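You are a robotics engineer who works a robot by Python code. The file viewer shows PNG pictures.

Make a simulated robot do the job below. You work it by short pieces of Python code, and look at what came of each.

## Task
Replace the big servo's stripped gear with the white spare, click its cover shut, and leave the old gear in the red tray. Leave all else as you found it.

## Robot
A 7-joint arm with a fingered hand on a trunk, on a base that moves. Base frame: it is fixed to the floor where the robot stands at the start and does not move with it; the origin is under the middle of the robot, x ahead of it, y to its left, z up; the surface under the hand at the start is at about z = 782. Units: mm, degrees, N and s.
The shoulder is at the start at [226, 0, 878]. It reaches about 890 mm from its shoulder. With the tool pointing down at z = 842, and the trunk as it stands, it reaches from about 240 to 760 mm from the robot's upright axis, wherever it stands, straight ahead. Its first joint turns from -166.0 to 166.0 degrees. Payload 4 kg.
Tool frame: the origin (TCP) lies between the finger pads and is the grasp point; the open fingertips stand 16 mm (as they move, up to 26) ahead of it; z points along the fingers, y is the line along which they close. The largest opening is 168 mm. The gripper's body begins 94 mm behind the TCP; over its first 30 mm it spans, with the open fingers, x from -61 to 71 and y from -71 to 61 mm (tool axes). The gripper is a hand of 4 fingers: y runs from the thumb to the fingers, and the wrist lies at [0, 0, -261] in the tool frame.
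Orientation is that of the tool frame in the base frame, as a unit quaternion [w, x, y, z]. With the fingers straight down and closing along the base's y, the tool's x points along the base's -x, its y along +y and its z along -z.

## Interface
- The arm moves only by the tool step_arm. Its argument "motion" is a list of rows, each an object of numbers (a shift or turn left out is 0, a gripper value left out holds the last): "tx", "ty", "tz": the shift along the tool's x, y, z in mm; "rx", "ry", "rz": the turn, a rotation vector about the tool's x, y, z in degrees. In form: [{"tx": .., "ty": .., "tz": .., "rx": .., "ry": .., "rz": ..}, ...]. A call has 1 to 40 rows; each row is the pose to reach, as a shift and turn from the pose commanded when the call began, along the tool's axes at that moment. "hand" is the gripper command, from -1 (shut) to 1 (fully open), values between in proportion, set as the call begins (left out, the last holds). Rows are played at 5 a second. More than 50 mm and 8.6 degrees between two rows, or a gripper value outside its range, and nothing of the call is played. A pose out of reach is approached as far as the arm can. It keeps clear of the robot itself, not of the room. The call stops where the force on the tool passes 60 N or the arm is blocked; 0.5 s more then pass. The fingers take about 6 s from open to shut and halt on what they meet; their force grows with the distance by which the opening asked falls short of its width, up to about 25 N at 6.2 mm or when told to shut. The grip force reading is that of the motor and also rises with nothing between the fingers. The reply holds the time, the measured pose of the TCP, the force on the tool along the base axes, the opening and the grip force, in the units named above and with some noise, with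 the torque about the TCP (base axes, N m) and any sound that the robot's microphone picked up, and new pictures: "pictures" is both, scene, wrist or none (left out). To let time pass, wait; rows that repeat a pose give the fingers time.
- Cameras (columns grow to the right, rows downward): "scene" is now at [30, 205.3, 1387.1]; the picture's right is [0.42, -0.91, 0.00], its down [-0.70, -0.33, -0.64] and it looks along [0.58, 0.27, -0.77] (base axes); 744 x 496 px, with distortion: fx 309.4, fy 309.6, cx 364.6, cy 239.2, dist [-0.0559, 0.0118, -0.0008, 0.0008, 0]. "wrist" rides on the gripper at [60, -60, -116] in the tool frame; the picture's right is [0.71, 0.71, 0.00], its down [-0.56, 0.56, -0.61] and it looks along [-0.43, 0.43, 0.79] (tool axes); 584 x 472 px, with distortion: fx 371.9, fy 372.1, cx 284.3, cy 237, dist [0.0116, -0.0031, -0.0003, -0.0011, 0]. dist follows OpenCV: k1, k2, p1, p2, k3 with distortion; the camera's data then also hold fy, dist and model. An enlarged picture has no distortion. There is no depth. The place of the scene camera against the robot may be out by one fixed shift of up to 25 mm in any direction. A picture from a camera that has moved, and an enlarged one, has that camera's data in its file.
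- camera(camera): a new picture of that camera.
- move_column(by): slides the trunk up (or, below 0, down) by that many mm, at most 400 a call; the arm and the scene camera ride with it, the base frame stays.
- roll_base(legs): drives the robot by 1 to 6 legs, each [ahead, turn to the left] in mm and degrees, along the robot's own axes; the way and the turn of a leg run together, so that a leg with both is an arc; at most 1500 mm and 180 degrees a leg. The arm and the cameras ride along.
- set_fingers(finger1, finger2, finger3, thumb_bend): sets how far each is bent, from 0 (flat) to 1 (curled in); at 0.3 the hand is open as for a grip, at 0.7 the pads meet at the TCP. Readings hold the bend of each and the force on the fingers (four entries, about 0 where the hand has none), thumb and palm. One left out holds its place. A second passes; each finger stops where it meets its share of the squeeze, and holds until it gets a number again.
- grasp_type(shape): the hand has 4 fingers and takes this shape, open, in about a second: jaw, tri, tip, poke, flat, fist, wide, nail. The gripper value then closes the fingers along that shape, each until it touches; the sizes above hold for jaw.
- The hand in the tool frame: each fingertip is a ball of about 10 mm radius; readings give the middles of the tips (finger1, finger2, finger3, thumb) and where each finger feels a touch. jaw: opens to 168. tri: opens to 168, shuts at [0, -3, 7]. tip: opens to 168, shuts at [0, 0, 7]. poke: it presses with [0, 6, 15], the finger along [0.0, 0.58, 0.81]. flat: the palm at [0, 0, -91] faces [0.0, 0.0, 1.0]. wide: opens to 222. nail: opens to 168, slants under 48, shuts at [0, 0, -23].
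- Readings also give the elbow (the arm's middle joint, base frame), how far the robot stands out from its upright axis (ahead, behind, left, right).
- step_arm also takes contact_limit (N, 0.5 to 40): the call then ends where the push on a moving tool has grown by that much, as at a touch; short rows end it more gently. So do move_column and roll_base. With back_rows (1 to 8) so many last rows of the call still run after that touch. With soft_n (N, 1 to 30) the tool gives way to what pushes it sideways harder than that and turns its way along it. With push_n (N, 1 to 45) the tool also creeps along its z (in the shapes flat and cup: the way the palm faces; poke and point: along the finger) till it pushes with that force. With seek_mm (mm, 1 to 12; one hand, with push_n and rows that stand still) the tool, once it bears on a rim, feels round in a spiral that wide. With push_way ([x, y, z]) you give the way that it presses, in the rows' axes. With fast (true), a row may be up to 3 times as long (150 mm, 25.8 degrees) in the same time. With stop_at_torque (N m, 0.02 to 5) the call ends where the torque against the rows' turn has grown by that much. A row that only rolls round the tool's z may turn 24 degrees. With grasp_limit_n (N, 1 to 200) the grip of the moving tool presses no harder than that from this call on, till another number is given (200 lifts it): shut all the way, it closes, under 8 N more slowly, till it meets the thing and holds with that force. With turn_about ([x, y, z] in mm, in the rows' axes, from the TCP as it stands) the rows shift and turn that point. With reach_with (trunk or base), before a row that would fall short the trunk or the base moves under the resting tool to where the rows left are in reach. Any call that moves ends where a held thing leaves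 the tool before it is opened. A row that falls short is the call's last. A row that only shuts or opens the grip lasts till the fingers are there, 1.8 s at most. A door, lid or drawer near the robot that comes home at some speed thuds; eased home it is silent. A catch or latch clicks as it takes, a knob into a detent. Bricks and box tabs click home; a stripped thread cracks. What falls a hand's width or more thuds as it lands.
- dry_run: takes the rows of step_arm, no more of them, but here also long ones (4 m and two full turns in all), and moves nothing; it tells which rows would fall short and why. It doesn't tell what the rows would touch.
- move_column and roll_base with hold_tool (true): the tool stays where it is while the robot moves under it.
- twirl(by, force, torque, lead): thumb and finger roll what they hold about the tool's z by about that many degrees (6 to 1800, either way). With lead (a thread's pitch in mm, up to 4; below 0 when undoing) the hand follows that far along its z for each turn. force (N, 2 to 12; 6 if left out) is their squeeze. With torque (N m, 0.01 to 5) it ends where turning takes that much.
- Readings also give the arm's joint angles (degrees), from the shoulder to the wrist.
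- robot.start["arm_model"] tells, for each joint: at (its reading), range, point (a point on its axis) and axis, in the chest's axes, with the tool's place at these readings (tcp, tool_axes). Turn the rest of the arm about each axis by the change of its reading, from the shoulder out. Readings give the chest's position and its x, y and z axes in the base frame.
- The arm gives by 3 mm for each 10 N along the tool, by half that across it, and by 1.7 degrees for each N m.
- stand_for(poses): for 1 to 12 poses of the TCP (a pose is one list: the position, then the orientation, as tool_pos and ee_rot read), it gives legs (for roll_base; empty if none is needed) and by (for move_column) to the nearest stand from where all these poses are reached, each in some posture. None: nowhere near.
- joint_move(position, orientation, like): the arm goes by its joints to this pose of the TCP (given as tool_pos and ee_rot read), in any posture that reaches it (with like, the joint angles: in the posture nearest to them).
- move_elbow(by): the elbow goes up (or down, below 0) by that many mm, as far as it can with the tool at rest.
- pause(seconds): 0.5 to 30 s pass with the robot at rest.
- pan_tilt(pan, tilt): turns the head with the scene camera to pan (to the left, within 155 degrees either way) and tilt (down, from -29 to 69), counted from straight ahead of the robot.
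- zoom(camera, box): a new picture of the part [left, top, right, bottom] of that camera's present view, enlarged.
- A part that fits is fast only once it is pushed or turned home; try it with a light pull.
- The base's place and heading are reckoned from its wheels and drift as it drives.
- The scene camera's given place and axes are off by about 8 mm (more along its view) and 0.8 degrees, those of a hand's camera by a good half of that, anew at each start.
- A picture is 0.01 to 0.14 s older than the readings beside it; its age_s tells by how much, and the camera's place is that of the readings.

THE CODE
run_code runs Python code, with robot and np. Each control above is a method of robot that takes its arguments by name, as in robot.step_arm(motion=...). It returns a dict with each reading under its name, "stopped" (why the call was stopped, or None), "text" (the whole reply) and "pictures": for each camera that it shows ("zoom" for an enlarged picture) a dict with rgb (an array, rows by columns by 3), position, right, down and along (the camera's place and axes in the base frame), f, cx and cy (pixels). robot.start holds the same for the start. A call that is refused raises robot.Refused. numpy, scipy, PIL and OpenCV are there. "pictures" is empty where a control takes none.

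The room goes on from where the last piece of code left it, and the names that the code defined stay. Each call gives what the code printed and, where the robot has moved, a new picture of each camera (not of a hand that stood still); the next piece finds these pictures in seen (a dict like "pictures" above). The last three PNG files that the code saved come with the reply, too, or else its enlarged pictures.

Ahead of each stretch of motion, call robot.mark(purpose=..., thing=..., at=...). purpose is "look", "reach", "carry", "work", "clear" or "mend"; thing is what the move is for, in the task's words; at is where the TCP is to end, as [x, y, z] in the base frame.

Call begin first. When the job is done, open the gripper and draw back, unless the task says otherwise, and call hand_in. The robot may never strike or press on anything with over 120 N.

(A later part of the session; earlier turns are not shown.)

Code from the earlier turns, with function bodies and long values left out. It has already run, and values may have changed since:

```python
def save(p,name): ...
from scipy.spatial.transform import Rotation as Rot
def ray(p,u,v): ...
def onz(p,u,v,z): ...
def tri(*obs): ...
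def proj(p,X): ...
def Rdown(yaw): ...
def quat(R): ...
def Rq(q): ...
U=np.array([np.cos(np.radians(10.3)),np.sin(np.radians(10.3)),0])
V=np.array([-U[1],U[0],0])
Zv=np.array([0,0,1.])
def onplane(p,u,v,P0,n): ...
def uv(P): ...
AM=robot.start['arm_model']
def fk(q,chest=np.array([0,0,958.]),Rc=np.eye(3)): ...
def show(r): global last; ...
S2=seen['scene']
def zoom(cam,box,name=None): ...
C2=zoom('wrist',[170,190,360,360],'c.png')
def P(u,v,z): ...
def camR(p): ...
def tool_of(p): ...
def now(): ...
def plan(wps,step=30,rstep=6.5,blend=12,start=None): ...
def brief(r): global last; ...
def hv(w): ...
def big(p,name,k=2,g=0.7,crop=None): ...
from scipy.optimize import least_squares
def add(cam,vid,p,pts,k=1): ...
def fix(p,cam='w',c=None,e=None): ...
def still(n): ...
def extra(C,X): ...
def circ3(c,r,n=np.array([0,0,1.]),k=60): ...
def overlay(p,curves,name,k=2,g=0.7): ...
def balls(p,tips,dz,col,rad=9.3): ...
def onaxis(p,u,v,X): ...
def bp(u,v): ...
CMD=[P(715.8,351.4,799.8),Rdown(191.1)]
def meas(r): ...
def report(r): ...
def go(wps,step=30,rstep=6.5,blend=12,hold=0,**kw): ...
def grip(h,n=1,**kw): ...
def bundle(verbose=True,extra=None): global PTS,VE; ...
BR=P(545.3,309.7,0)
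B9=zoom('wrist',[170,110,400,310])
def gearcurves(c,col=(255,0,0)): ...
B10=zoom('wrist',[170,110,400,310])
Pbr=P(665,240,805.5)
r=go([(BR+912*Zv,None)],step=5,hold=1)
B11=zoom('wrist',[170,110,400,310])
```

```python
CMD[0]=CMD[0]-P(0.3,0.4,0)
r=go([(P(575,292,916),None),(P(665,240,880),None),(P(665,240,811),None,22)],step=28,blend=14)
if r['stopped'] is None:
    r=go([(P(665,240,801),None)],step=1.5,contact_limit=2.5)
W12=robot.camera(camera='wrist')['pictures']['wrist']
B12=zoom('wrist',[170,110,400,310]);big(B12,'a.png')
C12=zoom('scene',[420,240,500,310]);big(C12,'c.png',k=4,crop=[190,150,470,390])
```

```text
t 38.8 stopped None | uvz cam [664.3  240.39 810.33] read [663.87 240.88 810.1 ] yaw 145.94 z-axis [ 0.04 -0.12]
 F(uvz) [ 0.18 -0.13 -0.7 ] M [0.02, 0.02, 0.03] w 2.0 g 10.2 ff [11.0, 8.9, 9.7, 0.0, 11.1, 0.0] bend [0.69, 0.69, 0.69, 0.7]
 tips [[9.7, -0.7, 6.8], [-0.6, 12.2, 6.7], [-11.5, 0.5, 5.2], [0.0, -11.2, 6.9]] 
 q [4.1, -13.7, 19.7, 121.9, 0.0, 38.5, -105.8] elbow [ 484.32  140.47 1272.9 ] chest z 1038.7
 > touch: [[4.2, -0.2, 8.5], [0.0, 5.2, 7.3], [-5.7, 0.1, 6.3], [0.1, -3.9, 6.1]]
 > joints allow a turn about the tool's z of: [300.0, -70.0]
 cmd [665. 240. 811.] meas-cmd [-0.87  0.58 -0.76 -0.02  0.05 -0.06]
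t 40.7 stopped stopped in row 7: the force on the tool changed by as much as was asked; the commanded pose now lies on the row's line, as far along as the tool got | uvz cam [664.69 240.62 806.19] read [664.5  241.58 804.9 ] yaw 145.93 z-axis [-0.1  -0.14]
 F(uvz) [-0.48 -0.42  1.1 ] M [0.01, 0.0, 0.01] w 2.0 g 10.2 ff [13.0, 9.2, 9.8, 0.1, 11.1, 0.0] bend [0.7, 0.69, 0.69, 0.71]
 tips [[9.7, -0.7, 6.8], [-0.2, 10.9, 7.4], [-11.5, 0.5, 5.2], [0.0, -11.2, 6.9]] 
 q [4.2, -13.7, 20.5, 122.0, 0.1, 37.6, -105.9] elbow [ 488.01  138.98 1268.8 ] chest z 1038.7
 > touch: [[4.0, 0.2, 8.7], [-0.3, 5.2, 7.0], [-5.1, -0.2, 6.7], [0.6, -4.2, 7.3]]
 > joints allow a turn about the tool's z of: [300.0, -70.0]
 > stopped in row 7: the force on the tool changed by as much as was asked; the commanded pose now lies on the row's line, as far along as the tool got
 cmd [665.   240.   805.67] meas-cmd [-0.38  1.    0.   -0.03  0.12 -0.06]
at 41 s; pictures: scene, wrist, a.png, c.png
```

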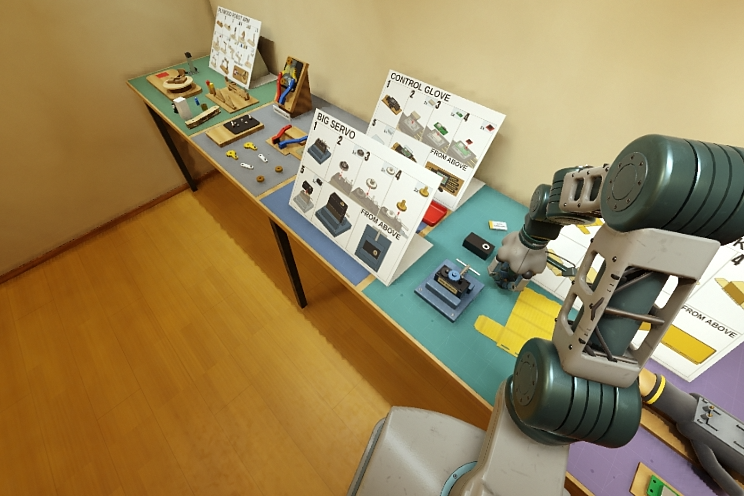

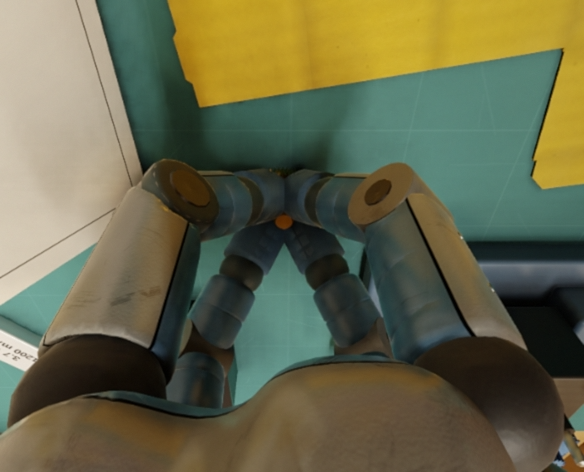

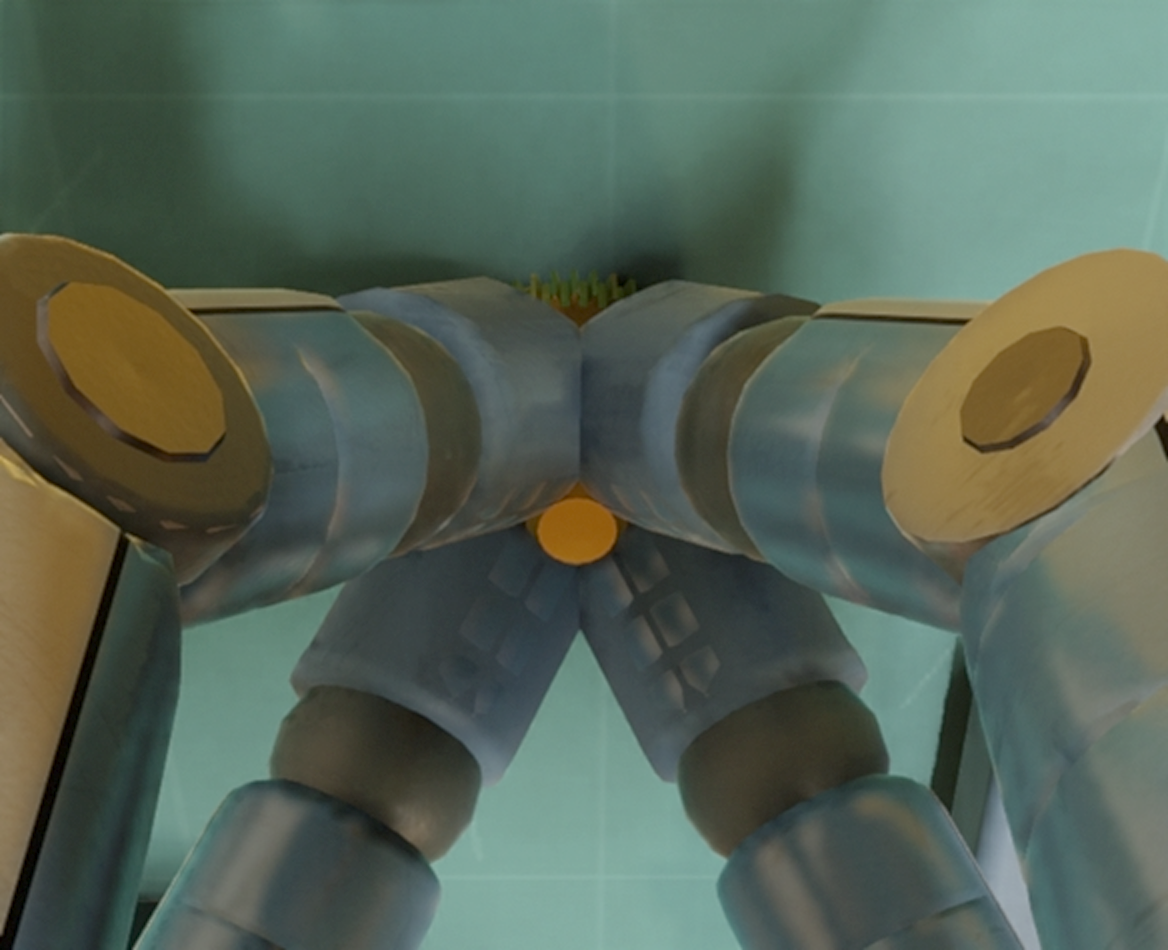

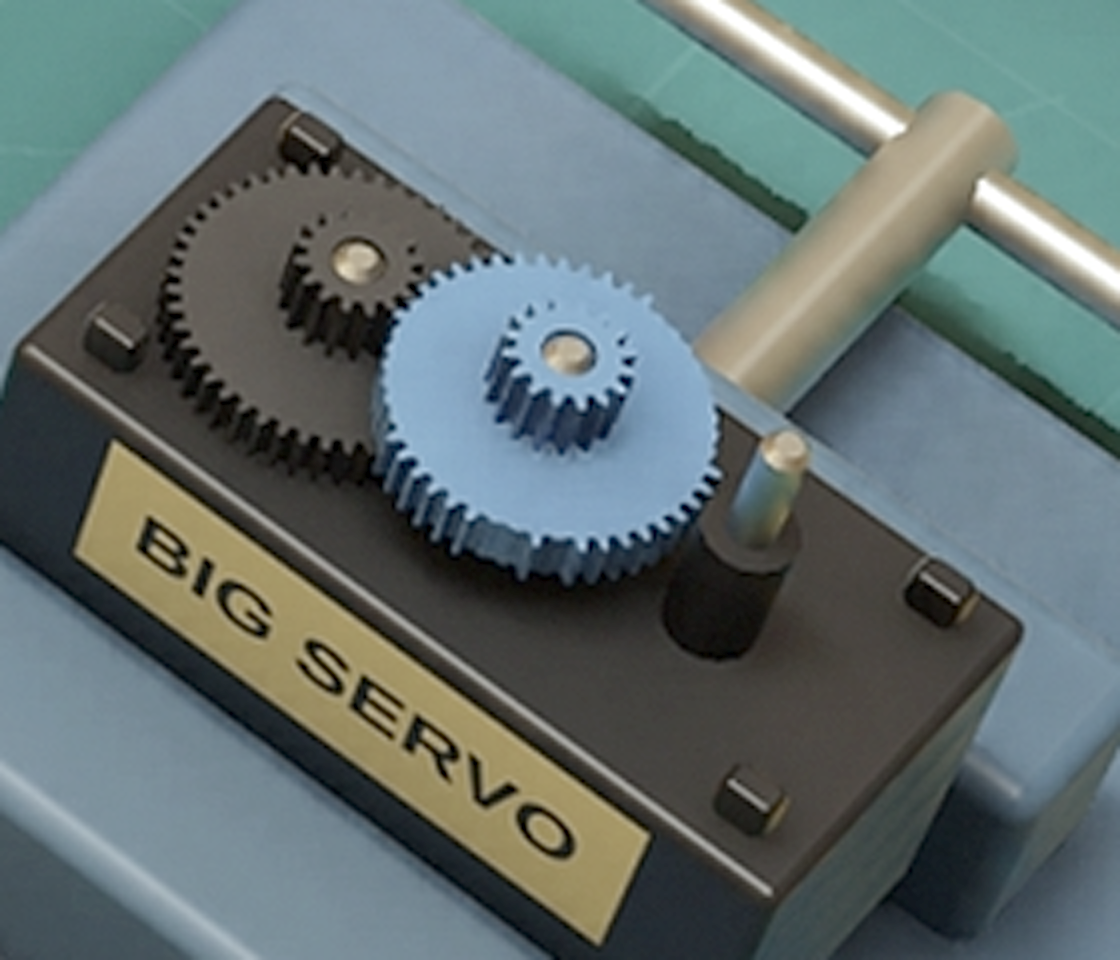

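```python
Pbr=P(664.6,240.8,805.9)
CMD[0]=CMD[0]+P(-0.2,0.5,0)
robot.mark(purpose='clear',thing="brass output gear",at=list(Pbr+40*Zv))
r=grip(hv(16))
W13=robot.camera(camera='wrist')['pictures']['wrist']
B13=zoom('wrist',[170,110,400,310]);big(B13,'b.png')
MID=P(545.2,328.9,0)
if max(r['finger forces'])<0.5:
    robot.mark(purpose='reach',thing="stripped gear",at=list(MID+875*Zv))
    r=go([(CMD[0]+35*Zv,None,14),(P(655,248,885),None),(P(575,308,910),None),(MID+908*Zv,None),(MID+893*Zv,None,10)],step=28,blend=10,hold=1)
    W14=robot.camera(camera='wrist')['pictures']['wrist']
    B14=zoom('wrist',[170,110,400,310])
    overlay(fix(B14),[(circ3(MID+865.4*Zv,2.3),(255,0,0)),(circ3(MID+859*Zv,15),(255,0,0)),(circ3(BR+872.4*Zv,1.3),(255,0,0))],'a.png')
    C14=zoom('scene',[410,230,530,310],'c.png')
```

```text
t 41.8 stopped None | uvz cam [664.71 240.66 806.02] read [664.49 241.48 804.7 ] yaw 145.94 z-axis [-0.09 -0.13]
 F(uvz) [0.47 0.32 0.5 ] M [0.01, 0.0, 0.06] w 15.7 g 0.0 ff [0.0, 0.0, 0.0, 0.0, 0.1, 0.0] bend [0.66, 0.66, 0.66, 0.66]
 tips [[18.4, -0.3, 7.4], [-0.9, 18.0, 7.5], [-17.4, 0.4, 7.3], [-1.1, -17.4, 7.0]] 
 q [4.2, -13.7, 20.5, 122.0, 0.0, 37.6, -105.9] elbow [ 488.01  138.98 1268.8 ] chest z 1038.7
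 > mean force: [-0.26, 0.22, 0.33]
 > joints allow a turn about the tool's z of: [300.0, -70.0]
 cmd [664.8  240.5  805.67] meas-cmd [-0.18  0.49 -0.18 -0.03  0.12 -0.06]
t 45.0 stopped None | uvz cam [545.04 327.32 894.26] read [545.   330.07 893.3 ] yaw 145.88 z-axis [-0.1 -0.1]
 F(uvz) [0.21 0.06 0.2 ] M [0.0, 0.02, 0.0] w 15.4 g 0.2 ff [0.0, 0.1, 0.0, 0.0, 0.0, 0.0] bend [0.66, 0.66, 0.66, 0.66]
 tips [[18.4, -0.3, 7.4], [-0.9, 18.0, 7.5], [-17.4, 0.4, 7.3], [-1.1, -17.4, 7.0]] 
 q [-9.9, -19.7, -0.8, 128.6, 0.0, 52.3, -85.9] elbow [ 384.87  140.75 1299.9 ] chest z 1038.7
 > joints allow a turn about the tool's z of: [280.0, -90.0]
 cmd [545.2 328.9 893. ] meas-cmd [-0.17 -0.48  0.87 -0.01  0.12 -0.09]
at 45 s; pictures: scene, wrist, b.png, a.png, c.png
```

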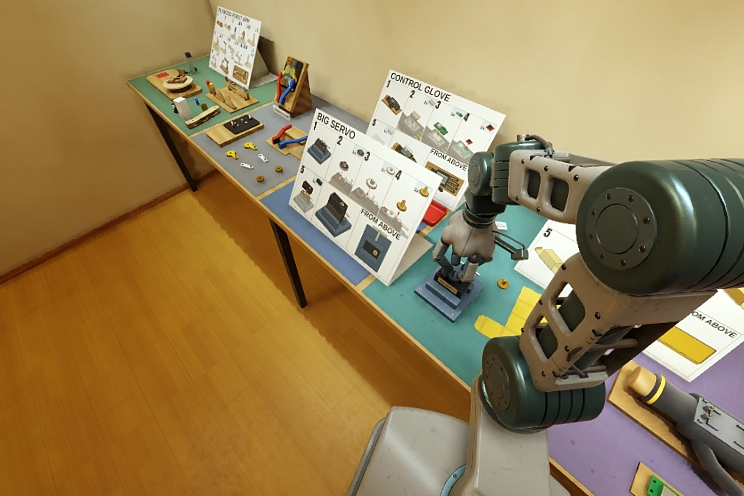

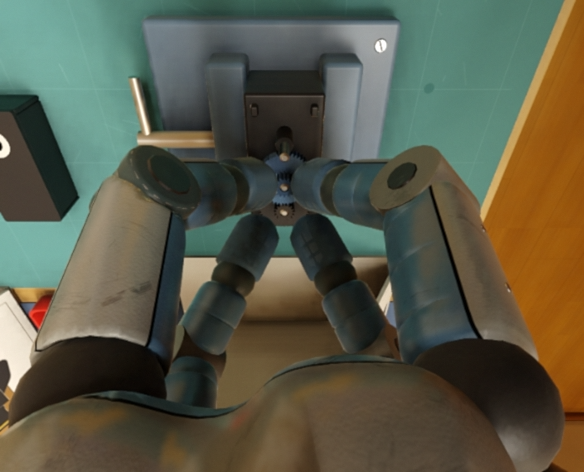

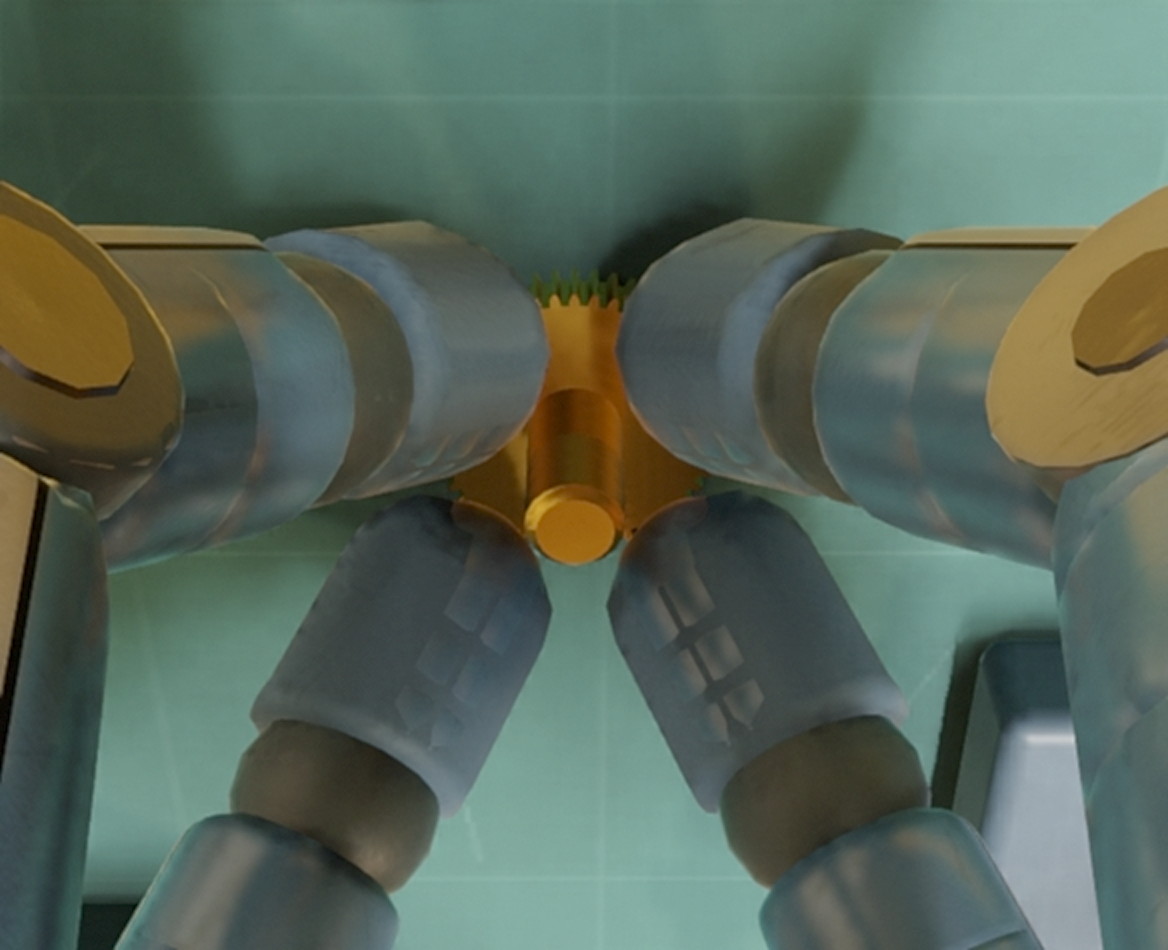

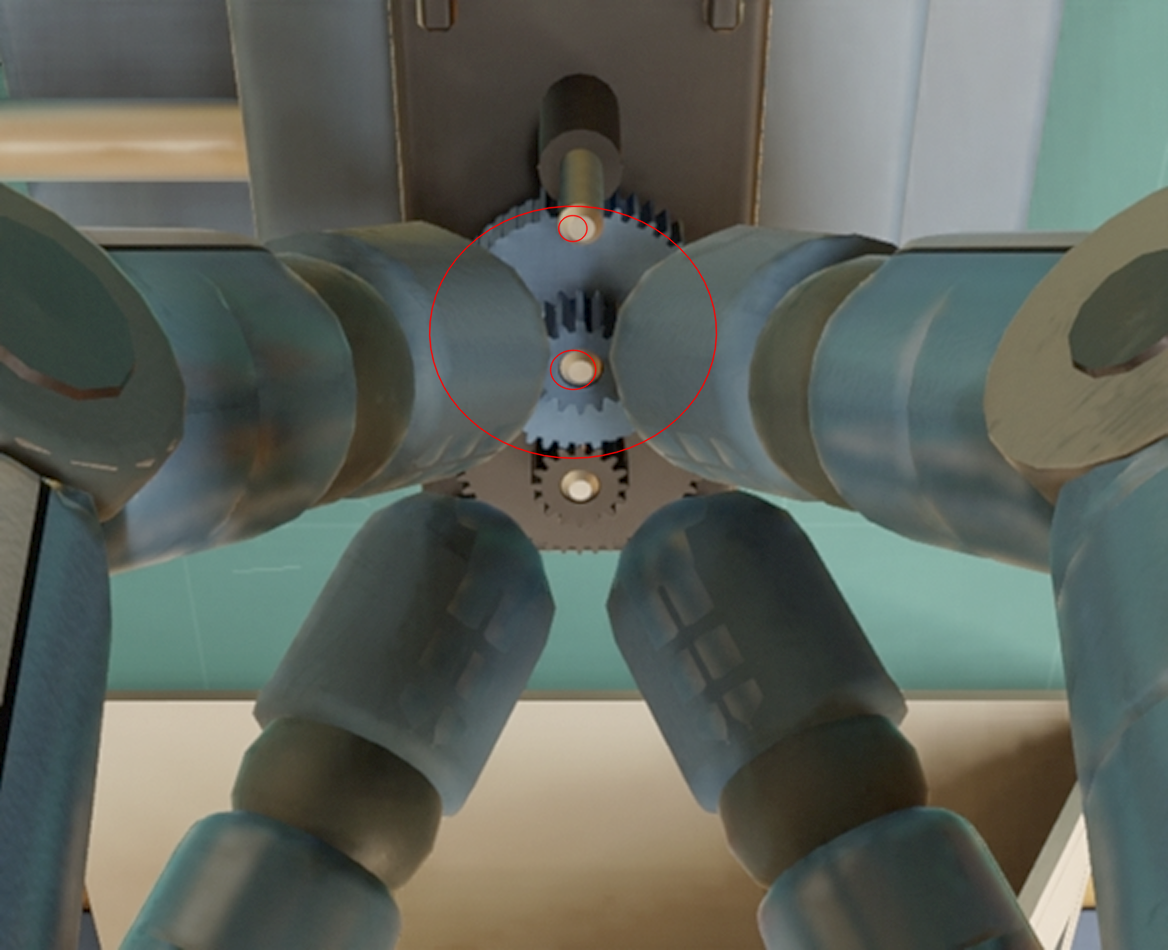

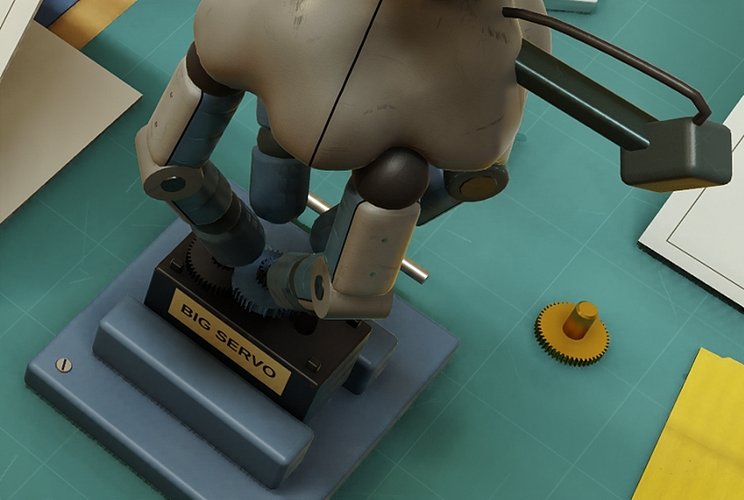

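```python
r=go([(MID+879*Zv,None,5),(MID+871*Zv,None,1.2)],step=5,blend=0,contact_limit=2.5)
W15=robot.camera(camera='wrist')['pictures']['wrist']
B15=zoom('wrist',[170,110,400,310]);big(B15,'a.png')
```

```text
t 48.0 stopped stopped in row 12: the force on the tool changed by as much as was asked; the commanded pose now lies on the row's line, as far along as the tool got | uvz cam [545.53 328.69 872.91] read [546.46 329.71 873.9 ] yaw 145.87 z-axis [-0.01  0.01]
 F(uvz) [ 0.68 -0.73  1.5 ] M [-0.01, -0.02, -0.02] w 16.6 g 0.1 ff [0.4, 0.4, 0.2, 0.0, 0.2, 0.1] bend [0.66, 0.66, 0.66, 0.66]
 tips [[16.8, -0.4, 7.0], [0.0, 16.7, 7.0], [-17.4, 0.4, 7.3], [0.5, -16.3, 6.7]] 
 q [-9.8, -19.8, 1.9, 130.3, 0.0, 48.0, -85.9] elbow [ 394.28  147.78 1300.3 ] chest z 1038.7
 > touch: [[14.4, 0.5, 14.7], [0.3, 14.2, 15.1], -, -]
 > joints allow a turn about the tool's z of: [280.0, -90.0]
 > stopped in row 12: the force on the tool changed by as much as was asked; the commanded pose now lies on the row's line, as far along as the tool got
 cmd [545.2  328.9  873.31] meas-cmd [ 0.7   0.2   0.    0.04  0.08 -0.09]
at 48 s; pictures: scene, wrist, a.png
```

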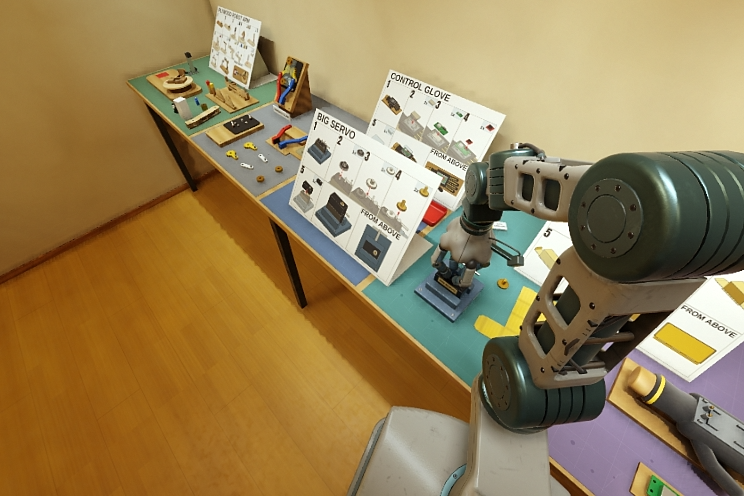

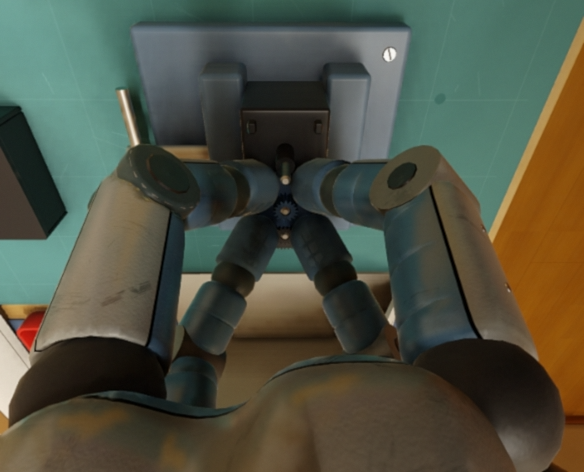

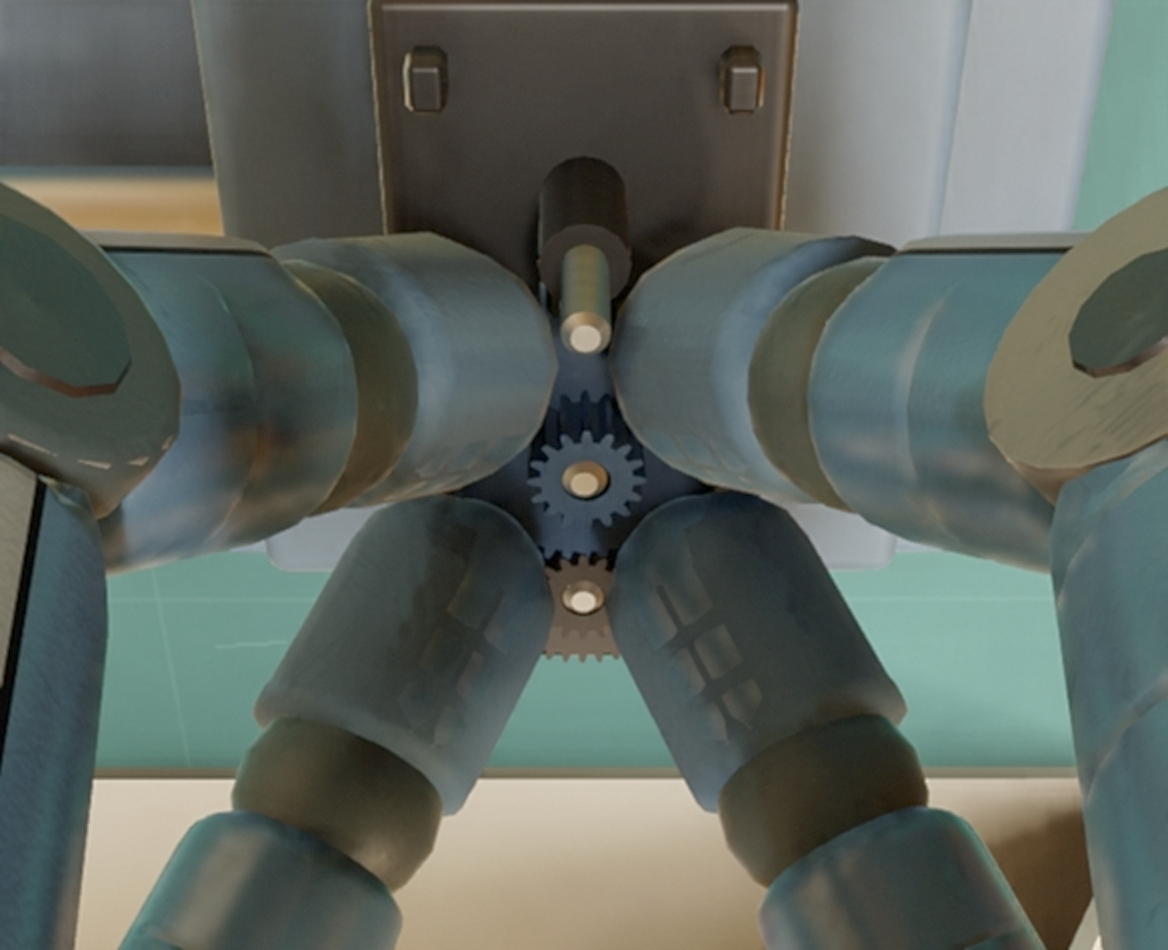

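```python
r=grip(-1,3,grasp_limit_n=9)
W16=robot.camera(camera='wrist')['pictures']['wrist']
B16=zoom('wrist',[170,110,400,310]);big(B16,'a.png')
```

```text
t 49.4 stopped None | uvz cam [546.49 328.78 874.82] read [545.32 329.61 875.1 ] yaw 145.87 z-axis [-0.14 -0.19]
 F(uvz) [-0.46  0.29  4.4 ] M [0.01, 0.05, -0.01] w 6.2 g 9.2 ff [10.0, 11.5, 8.3, 0.0, 10.7, 0.0] bend [0.68, 0.68, 0.68, 0.68]
 tips [[12.4, 1.0, 6.8], [-0.5, 13.0, 7.3], [-13.3, -0.5, 7.2], [0.6, -14.0, 6.3]] 
 q [-9.8, -19.8, 1.7, 130.1, -0.1, 48.2, -85.9] elbow [ 389.89  149.9  1300.5 ] chest z 1038.7
 > mean force: [-0.3, -0.5, 4.66]
 > touch: [[13.0, 0.1, 17.0], [-0.2, 12.4, 16.9], [-12.3, 0.0, 17.1], [0.0, -13.3, 16.7]]
 > joints allow a turn about the tool's z of: [280.0, -90.0]
 cmd [545.2  328.9  873.31] meas-cmd [ 0.83  0.21  1.62 -0.06  0.14 -0.09]
at 49 s; pictures: scene, wrist, a.png
```

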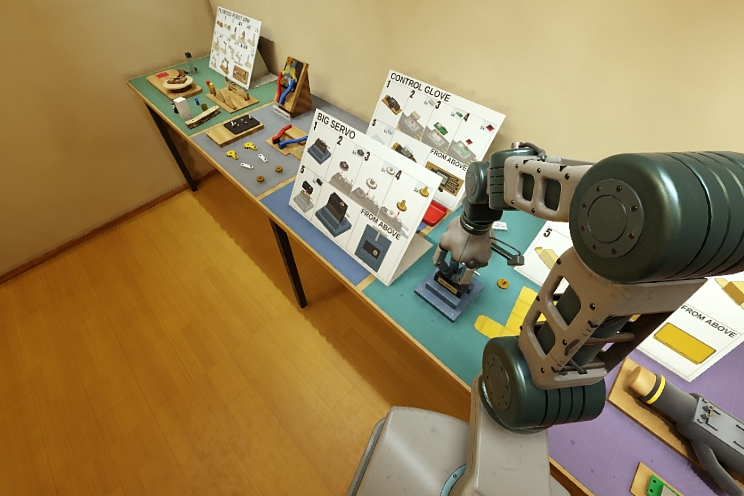

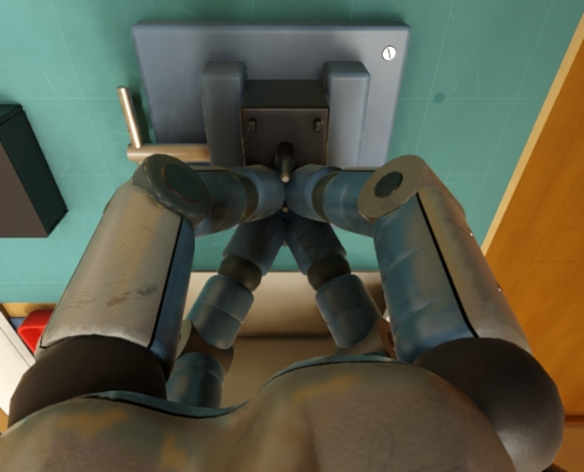

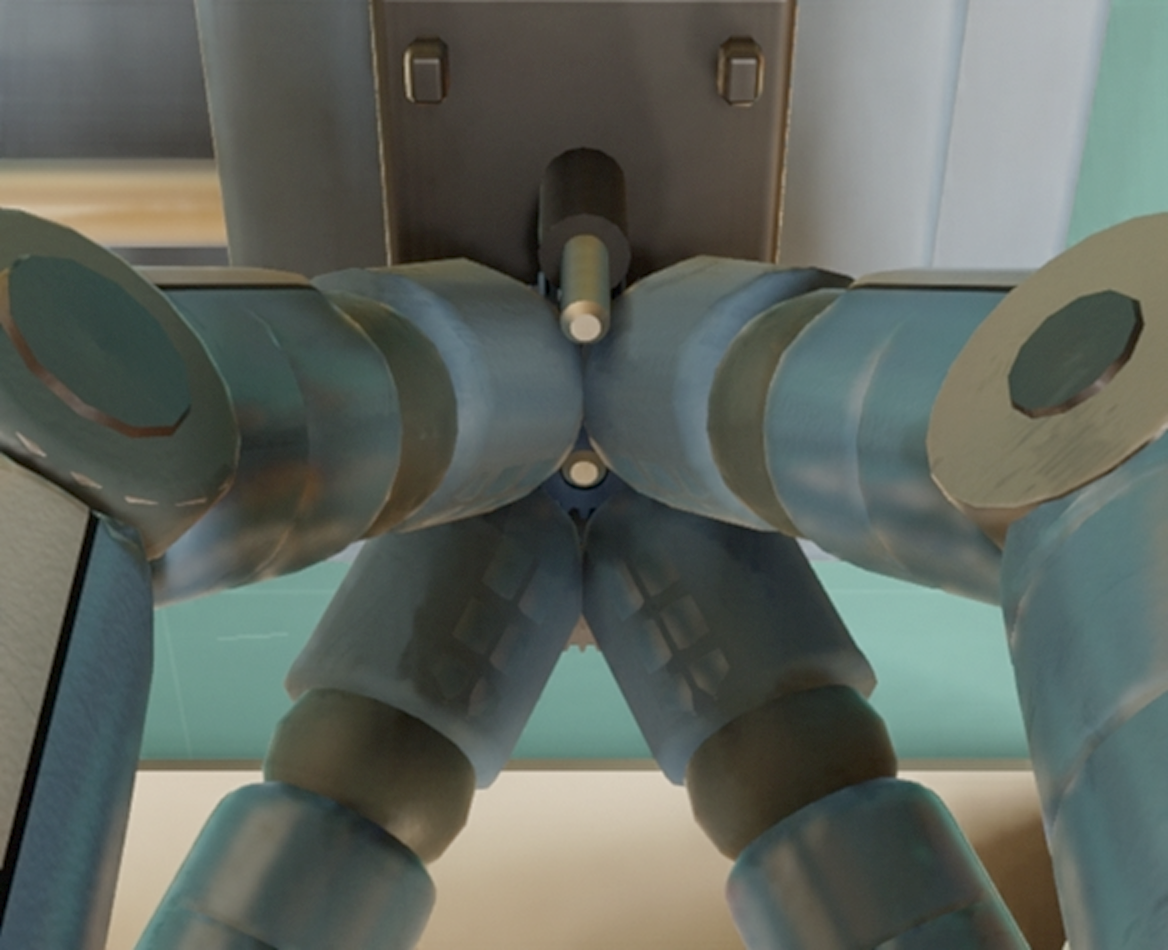

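```python
robot.mark(purpose='carry',thing="stripped gear",at=list(P(724,525,810)))
r=go([(MID+882.5*Zv,None)],step=2.5)
B17=zoom('wrist',[170,110,400,310]);big(B17,'a.png')
```

```text
t 50.8 stopped None | uvz cam [544.24 329.31 881.59] read [546.31 329.43 881.9 ] yaw 145.85 z-axis [-0.   -0.21]
 F(uvz) [0.7  0.48 0.6 ] M [0.0, -0.01, 0.01] w 6.2 g 9.1 ff [9.0, 10.4, 8.0, 0.1, 10.3, 0.1] bend [0.68, 0.68, 0.68, 0.68]
 tips [[12.4, 1.0, 6.8], [-0.5, 13.0, 7.3], [-13.3, -0.5, 7.2], [0.6, -14.0, 6.3]] 
 q [-9.8, -19.9, 0.7, 129.5, 0.0, 49.9, -85.8] elbow [ 389.46  145.31 1299.3 ] chest z 1038.7
 > touch: [[12.6, 0.6, 17.4], [0.4, 13.2, 16.1], [-13.1, -0.7, 17.0], [0.3, -12.7, 17.7]]
 > joints allow a turn about the tool's z of: [280.0, -90.0]
 cmd [545.2 328.9 882.5] meas-cmd [-0.13  0.46 -0.79 -0.07  0.07 -0.1 ]
at 51 s; pictures: scene, wrist, a.png
```

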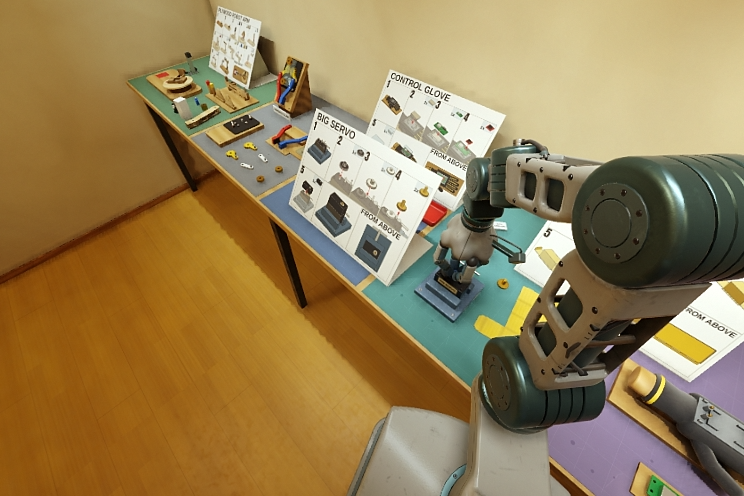

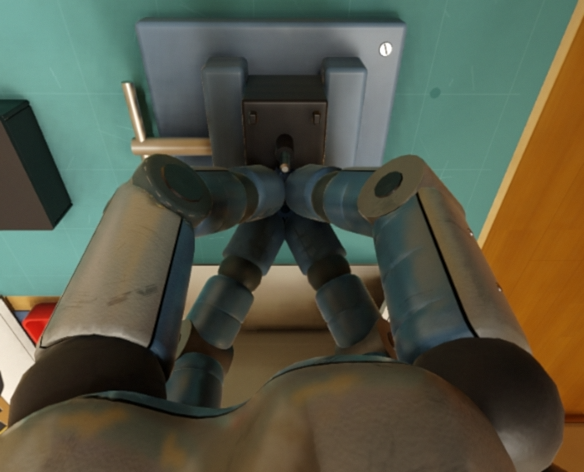

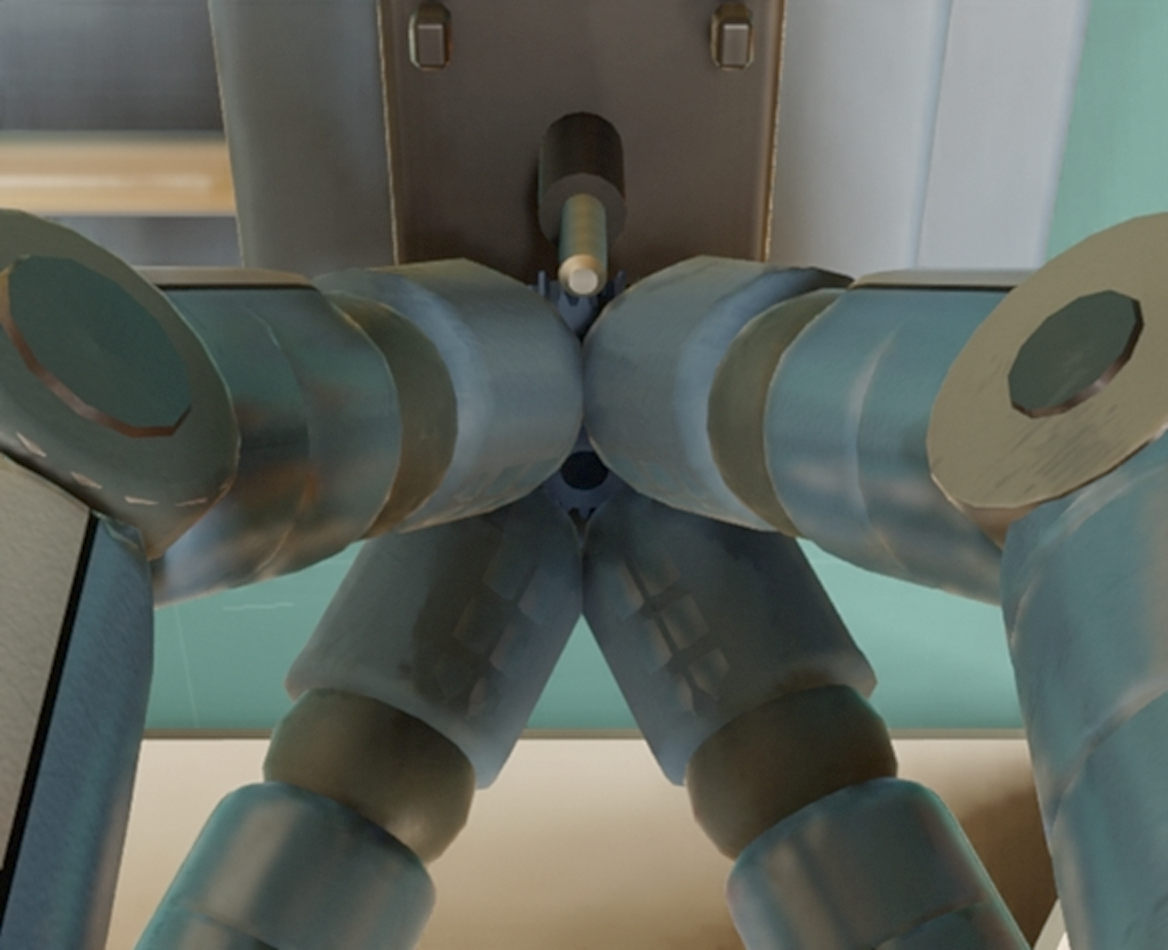

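```python
tz=782.3;fS2=fix(S2,'s');cb=PTS['t_card']
ctop=onplane(fS2,442,177,cb,V);print('card',uv(cb),uv(ctop))
for z in (tz+18,tz+24): print('tray',[uv(onz(fix(C2),u,v,z)) for u,v in [(258,168),(134,234),(237,353),(357,307)]])
print('floor',[uv(onz(fix(C2),u,v,tz+3)) for u,v in [(257,186),(160,226),(243,322),(335,288)]])
print('glove card',uv(onz(fix(C2),97,213,tz)))
CH=np.array(last['chest position']);CR=np.array(last['chest axes']).T
print(uv(fk(last['joint angles'],CH,CR)[0][-1]))
lo,hi=np.array(AM['range']).T
def ik(q0,p,R):
    def f(q):
        pts,Rt=fk(q,CH,CR);return np.r_[pts[-1]-p,5*np.degrees(Rot.from_matrix(Rt@R.T).as_rotvec()),0.03*(q-q0)]
    s=least_squares(f,np.clip(q0,lo+.1,hi-.1),bounds=(lo,hi));return s.x,np.linalg.norm(s.fun[:6])
def cardpts(u0,u1,v0,v1): return np.array([P(u0+(u1-u0)*t,v,782+265*t) for t in np.linspace(0,1,40) for v in np.linspace(v0,v1,45)])
from scipy.spatial import cKDTree
CARDS=dict(servo=cKDTree(cardpts(446,604,446,876)),glove=cKDTree(cardpts(789,945,482,912)),yellow=cKDTree(cardpts(728,884,-190,243)))
def check(poses,every=1):
    q=np.array(last['joint angles'])
    for i,(p,R) in enumerate(poses):
        q,e=ik(q,p,R);pts,_=fk(q,CH,CR)
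        segs=dict(upper=(pts[2],pts[3]),fore=(pts[3],pts[4]),w=(pts[4],pts[5]),neck=(pts[5],p-R[:,2]*150),hand=(p-R[:,2]*150,p-R[:,2]*25),cam=(p+R@[70,-70,-135],p+R@[60,-60,-116]))
        out={}
        for k,(a,b) in segs.items():
            L=a+np.linspace(0,1,15)[:,None]*(b-a);d={n:t.query(L)[0].min() for n,t in CARDS.items()};n=min(d,key=d.get);out[k]='%s%d'%(n[0],d[n])
        if i%every==0 or i==len(poses)-1: print(uv(p).round(),q.round(),round(e,1),out)
def tilt(deg,yaw=146,ax=None): return Rot.from_rotvec((U if ax is None else ax)*np.radians(deg)).as_matrix()@Rdown(yaw)
for t in (15,20,25):
    print(t);check([(P(640,370,905),tilt(t/2)),(P(724,450,880),tilt(t)),(P(724,520,850),tilt(t)),(P(724,520,811),tilt(t))])
```

```text
card [445.34 447.93 782.85] [ 598.32  447.93 1046.72]
tray [array([686.62, 478.89, 800.3 ]), array([768.42, 491.33, 800.3 ]), array([765.98, 600.37, 800.3 ]), array([684.85, 594.46, 800.3 ])]
tray [array([683.85, 474.57, 806.3 ]), array([764.43, 486.82, 806.3 ]), array([762.03, 594.23, 806.3 ]), array([682.11, 588.4 , 806.3 ])]
floor [array([699.97, 500.59, 785.3 ]), array([762.15, 503.57, 785.3 ]), array([758.82, 592.36, 785.3 ]), array([696.41, 589.4 , 785.3 ])]
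glove card [790.1  482.63 782.3 ]
[544.75 331.06 882.38]
15
[640. 370. 905.] [ -5. -14.  13. 109. -10.  53. -89.] 0.0 {'upper': 's386', 'fore': 's222', 'w': 's164', 'neck': 's102', 'hand': 's100', 'cam': 's182'}
[724. 450. 880.] [ -6.  -8.  36.  82. -20.  52. -84.] 0.0 {'upper': 's310', 'fore': 's187', 'w': 's160', 'neck': 's126', 'hand': 'g124', 'cam': 'y130'}
[724. 520. 850.] [-12.  -7.  48.  66. -20.  54. -79.] 0.0 {'upper': 's243', 'fore': 's132', 'w': 's126', 'neck': 's119', 'hand': 'g102', 'cam': 'g154'}
[724. 520. 811.] [-12.  -8.  52.  68. -18.  49. -82.] 0.0 {'upper': 's229', 'fore': 's112', 'w': 's110', 'neck': 's119', 'hand': 'g83', 'cam': 'g137'}
20
[640. 370. 905.] [ -4. -13.  12. 111. -12.  50. -88.] 0.0 {'upper': 's390', 'fore': 's230', 'w': 's170', 'neck': 's108', 'hand': 's105', 'cam': 's187'}
[724. 450. 880.] [ -4.  -8.  34.  86. -25.  46. -84.] 0.0 {'upper': 's323', 'fore': 's201', 'w': 's166', 'neck': 's131', 'hand': 'g124', 'cam': 'y120'}
[724. 520. 850.] [-10.  -8.  46.  72. -23.  47. -79.] 0.0 {'upper': 's258', 'fore': 's142', 'w': 's129', 'neck': 's120', 'hand': 'g102', 'cam': 'g153'}
[724. 520. 811.] [-10.  -8.  50.  74. -21.  42. -82.] 0.0 {'upper': 's243', 'fore': 's125', 'w': 's117', 'neck': 's120', 'hand': 'g82', 'cam': 'g137'}
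25
[640. 370. 905.] [ -2. -13.  11. 113. -15.  48. -88.] 0.0 {'upper': 's395', 'fore': 's238', 'w': 's177', 'neck': 's114', 'hand': 's110', 'cam': 'y186'}
[724. 450. 880.] [ -2.  -8.  33.  90. -28.  40. -84.] 0.0 {'upper': 's334', 'fore': 's215', 'w': 's174', 'neck': 's137', 'hand': 'g124', 'cam': 'y110'}
[724. 520. 850.] [ -8.  -8.  44.  77. -27.  40. -79.] 0.0 {'upper': 's272', 'fore': 's153', 'w': 's131', 'neck': 's121', 'hand': 'g102', 'cam': 'y151'}
[724. 520. 811.] [ -8.  -8.  48.  79. -25.  35. -82.] 0.0 {'upper': 's255', 'fore': 's139', 'w': 's124', 'neck': 's124', 'hand': 'g82', 'cam': 'g136'}
at 51 s; pictures: none, as the robot has not moved
```

```python
wps=[(MID+893*Zv,None,6),(MID+910*Zv,None,14),(P(640,360,910),tilt(10)),(P(726,450,885),tilt(20)),(P(726,520,850),tilt(20))]
rows,poses=plan(wps,step=26,blend=10,start=tuple(CMD))
print([tuple(uv(p).round(1).tolist()) for p,R in poses[:7]])
d=robot.dry_run(motion=rows);print(d['text'])
if 'every row is in reach' in d['text']:
    r=go(wps,step=26,blend=10)
    B18=zoom('wrist',[100,40,470,340]);big(B18,'a.png')
    C18=zoom('scene',[380,120,560,270],'c.png')
    check([tuple(CMD),(P(726,520,811),tilt(20))])
```

```text
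[(545.2, 328.9, 884.5), (545.2, 328.9, 888.9), (545.2, 328.9, 897.3), (549.4, 330.3, 908.1), (569.9, 337.0, 910.0), (593.8, 344.8, 910.0), (617.7, 352.7, 910.0)]
every row is in reach
fingertips at the last pose, as now bent (base frame): [[615.0, 634.0, 840.0], [611.0, 651.0, 846.0], [629.0, 654.0, 846.0], [633.0, 637.0, 840.0]]
t 54.7 stopped None | uvz cam [726.37 519.05 849.04] read [726.53 520.28 849.8 ] yaw 147.57 z-axis [-0.07 19.45]
 F(uvz) [ 0.   0.  -0.1] M [0.02, 0.02, 0.03] w 6.2 g 9.2 ff [8.9, 10.4, 7.7, 0.1, 10.1, 0.0] bend [0.68, 0.68, 0.68, 0.68]
 tips [[12.4, 1.0, 6.8], [-0.5, 13.0, 7.3], [-13.3, -0.5, 7.2], [0.6, -14.0, 6.3]] 
 q [-9.5, -7.9, 46.6, 71.0, -23.6, 47.5, -78.2] elbow [ 533.44  244.66 1190.7 ] chest z 1038.7
 > touch: [[13.2, -0.3, 17.5], [0.2, 13.0, 17.1], [-13.9, -0.3, 17.1], [0.3, -12.9, 17.1]]
 > joints allow a turn about the tool's z of: [250.0, -100.0]
 cmd [726. 520. 850.] meas-cmd [ 0.44 -0.46 -0.66 -0.12  0.13 -0.23]
[726. 520. 850.] [ -9.  -8.  46.  72. -24.  47. -79.] 0.0 {'upper': 's257', 'fore': 's143', 'w': 's131', 'neck': 's122', 'hand': 'g100', 'cam': 'g152'}
[726. 520. 811.] [ -9.  -8.  50.  73. -21.  42. -81.] 0.0 {'upper': 's242', 'fore': 's126', 'w': 's119', 'neck': 's122', 'hand': 'g80', 'cam': 'g135'}
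at 55 s; pictures: scene, wrist, a.png, c.png
```

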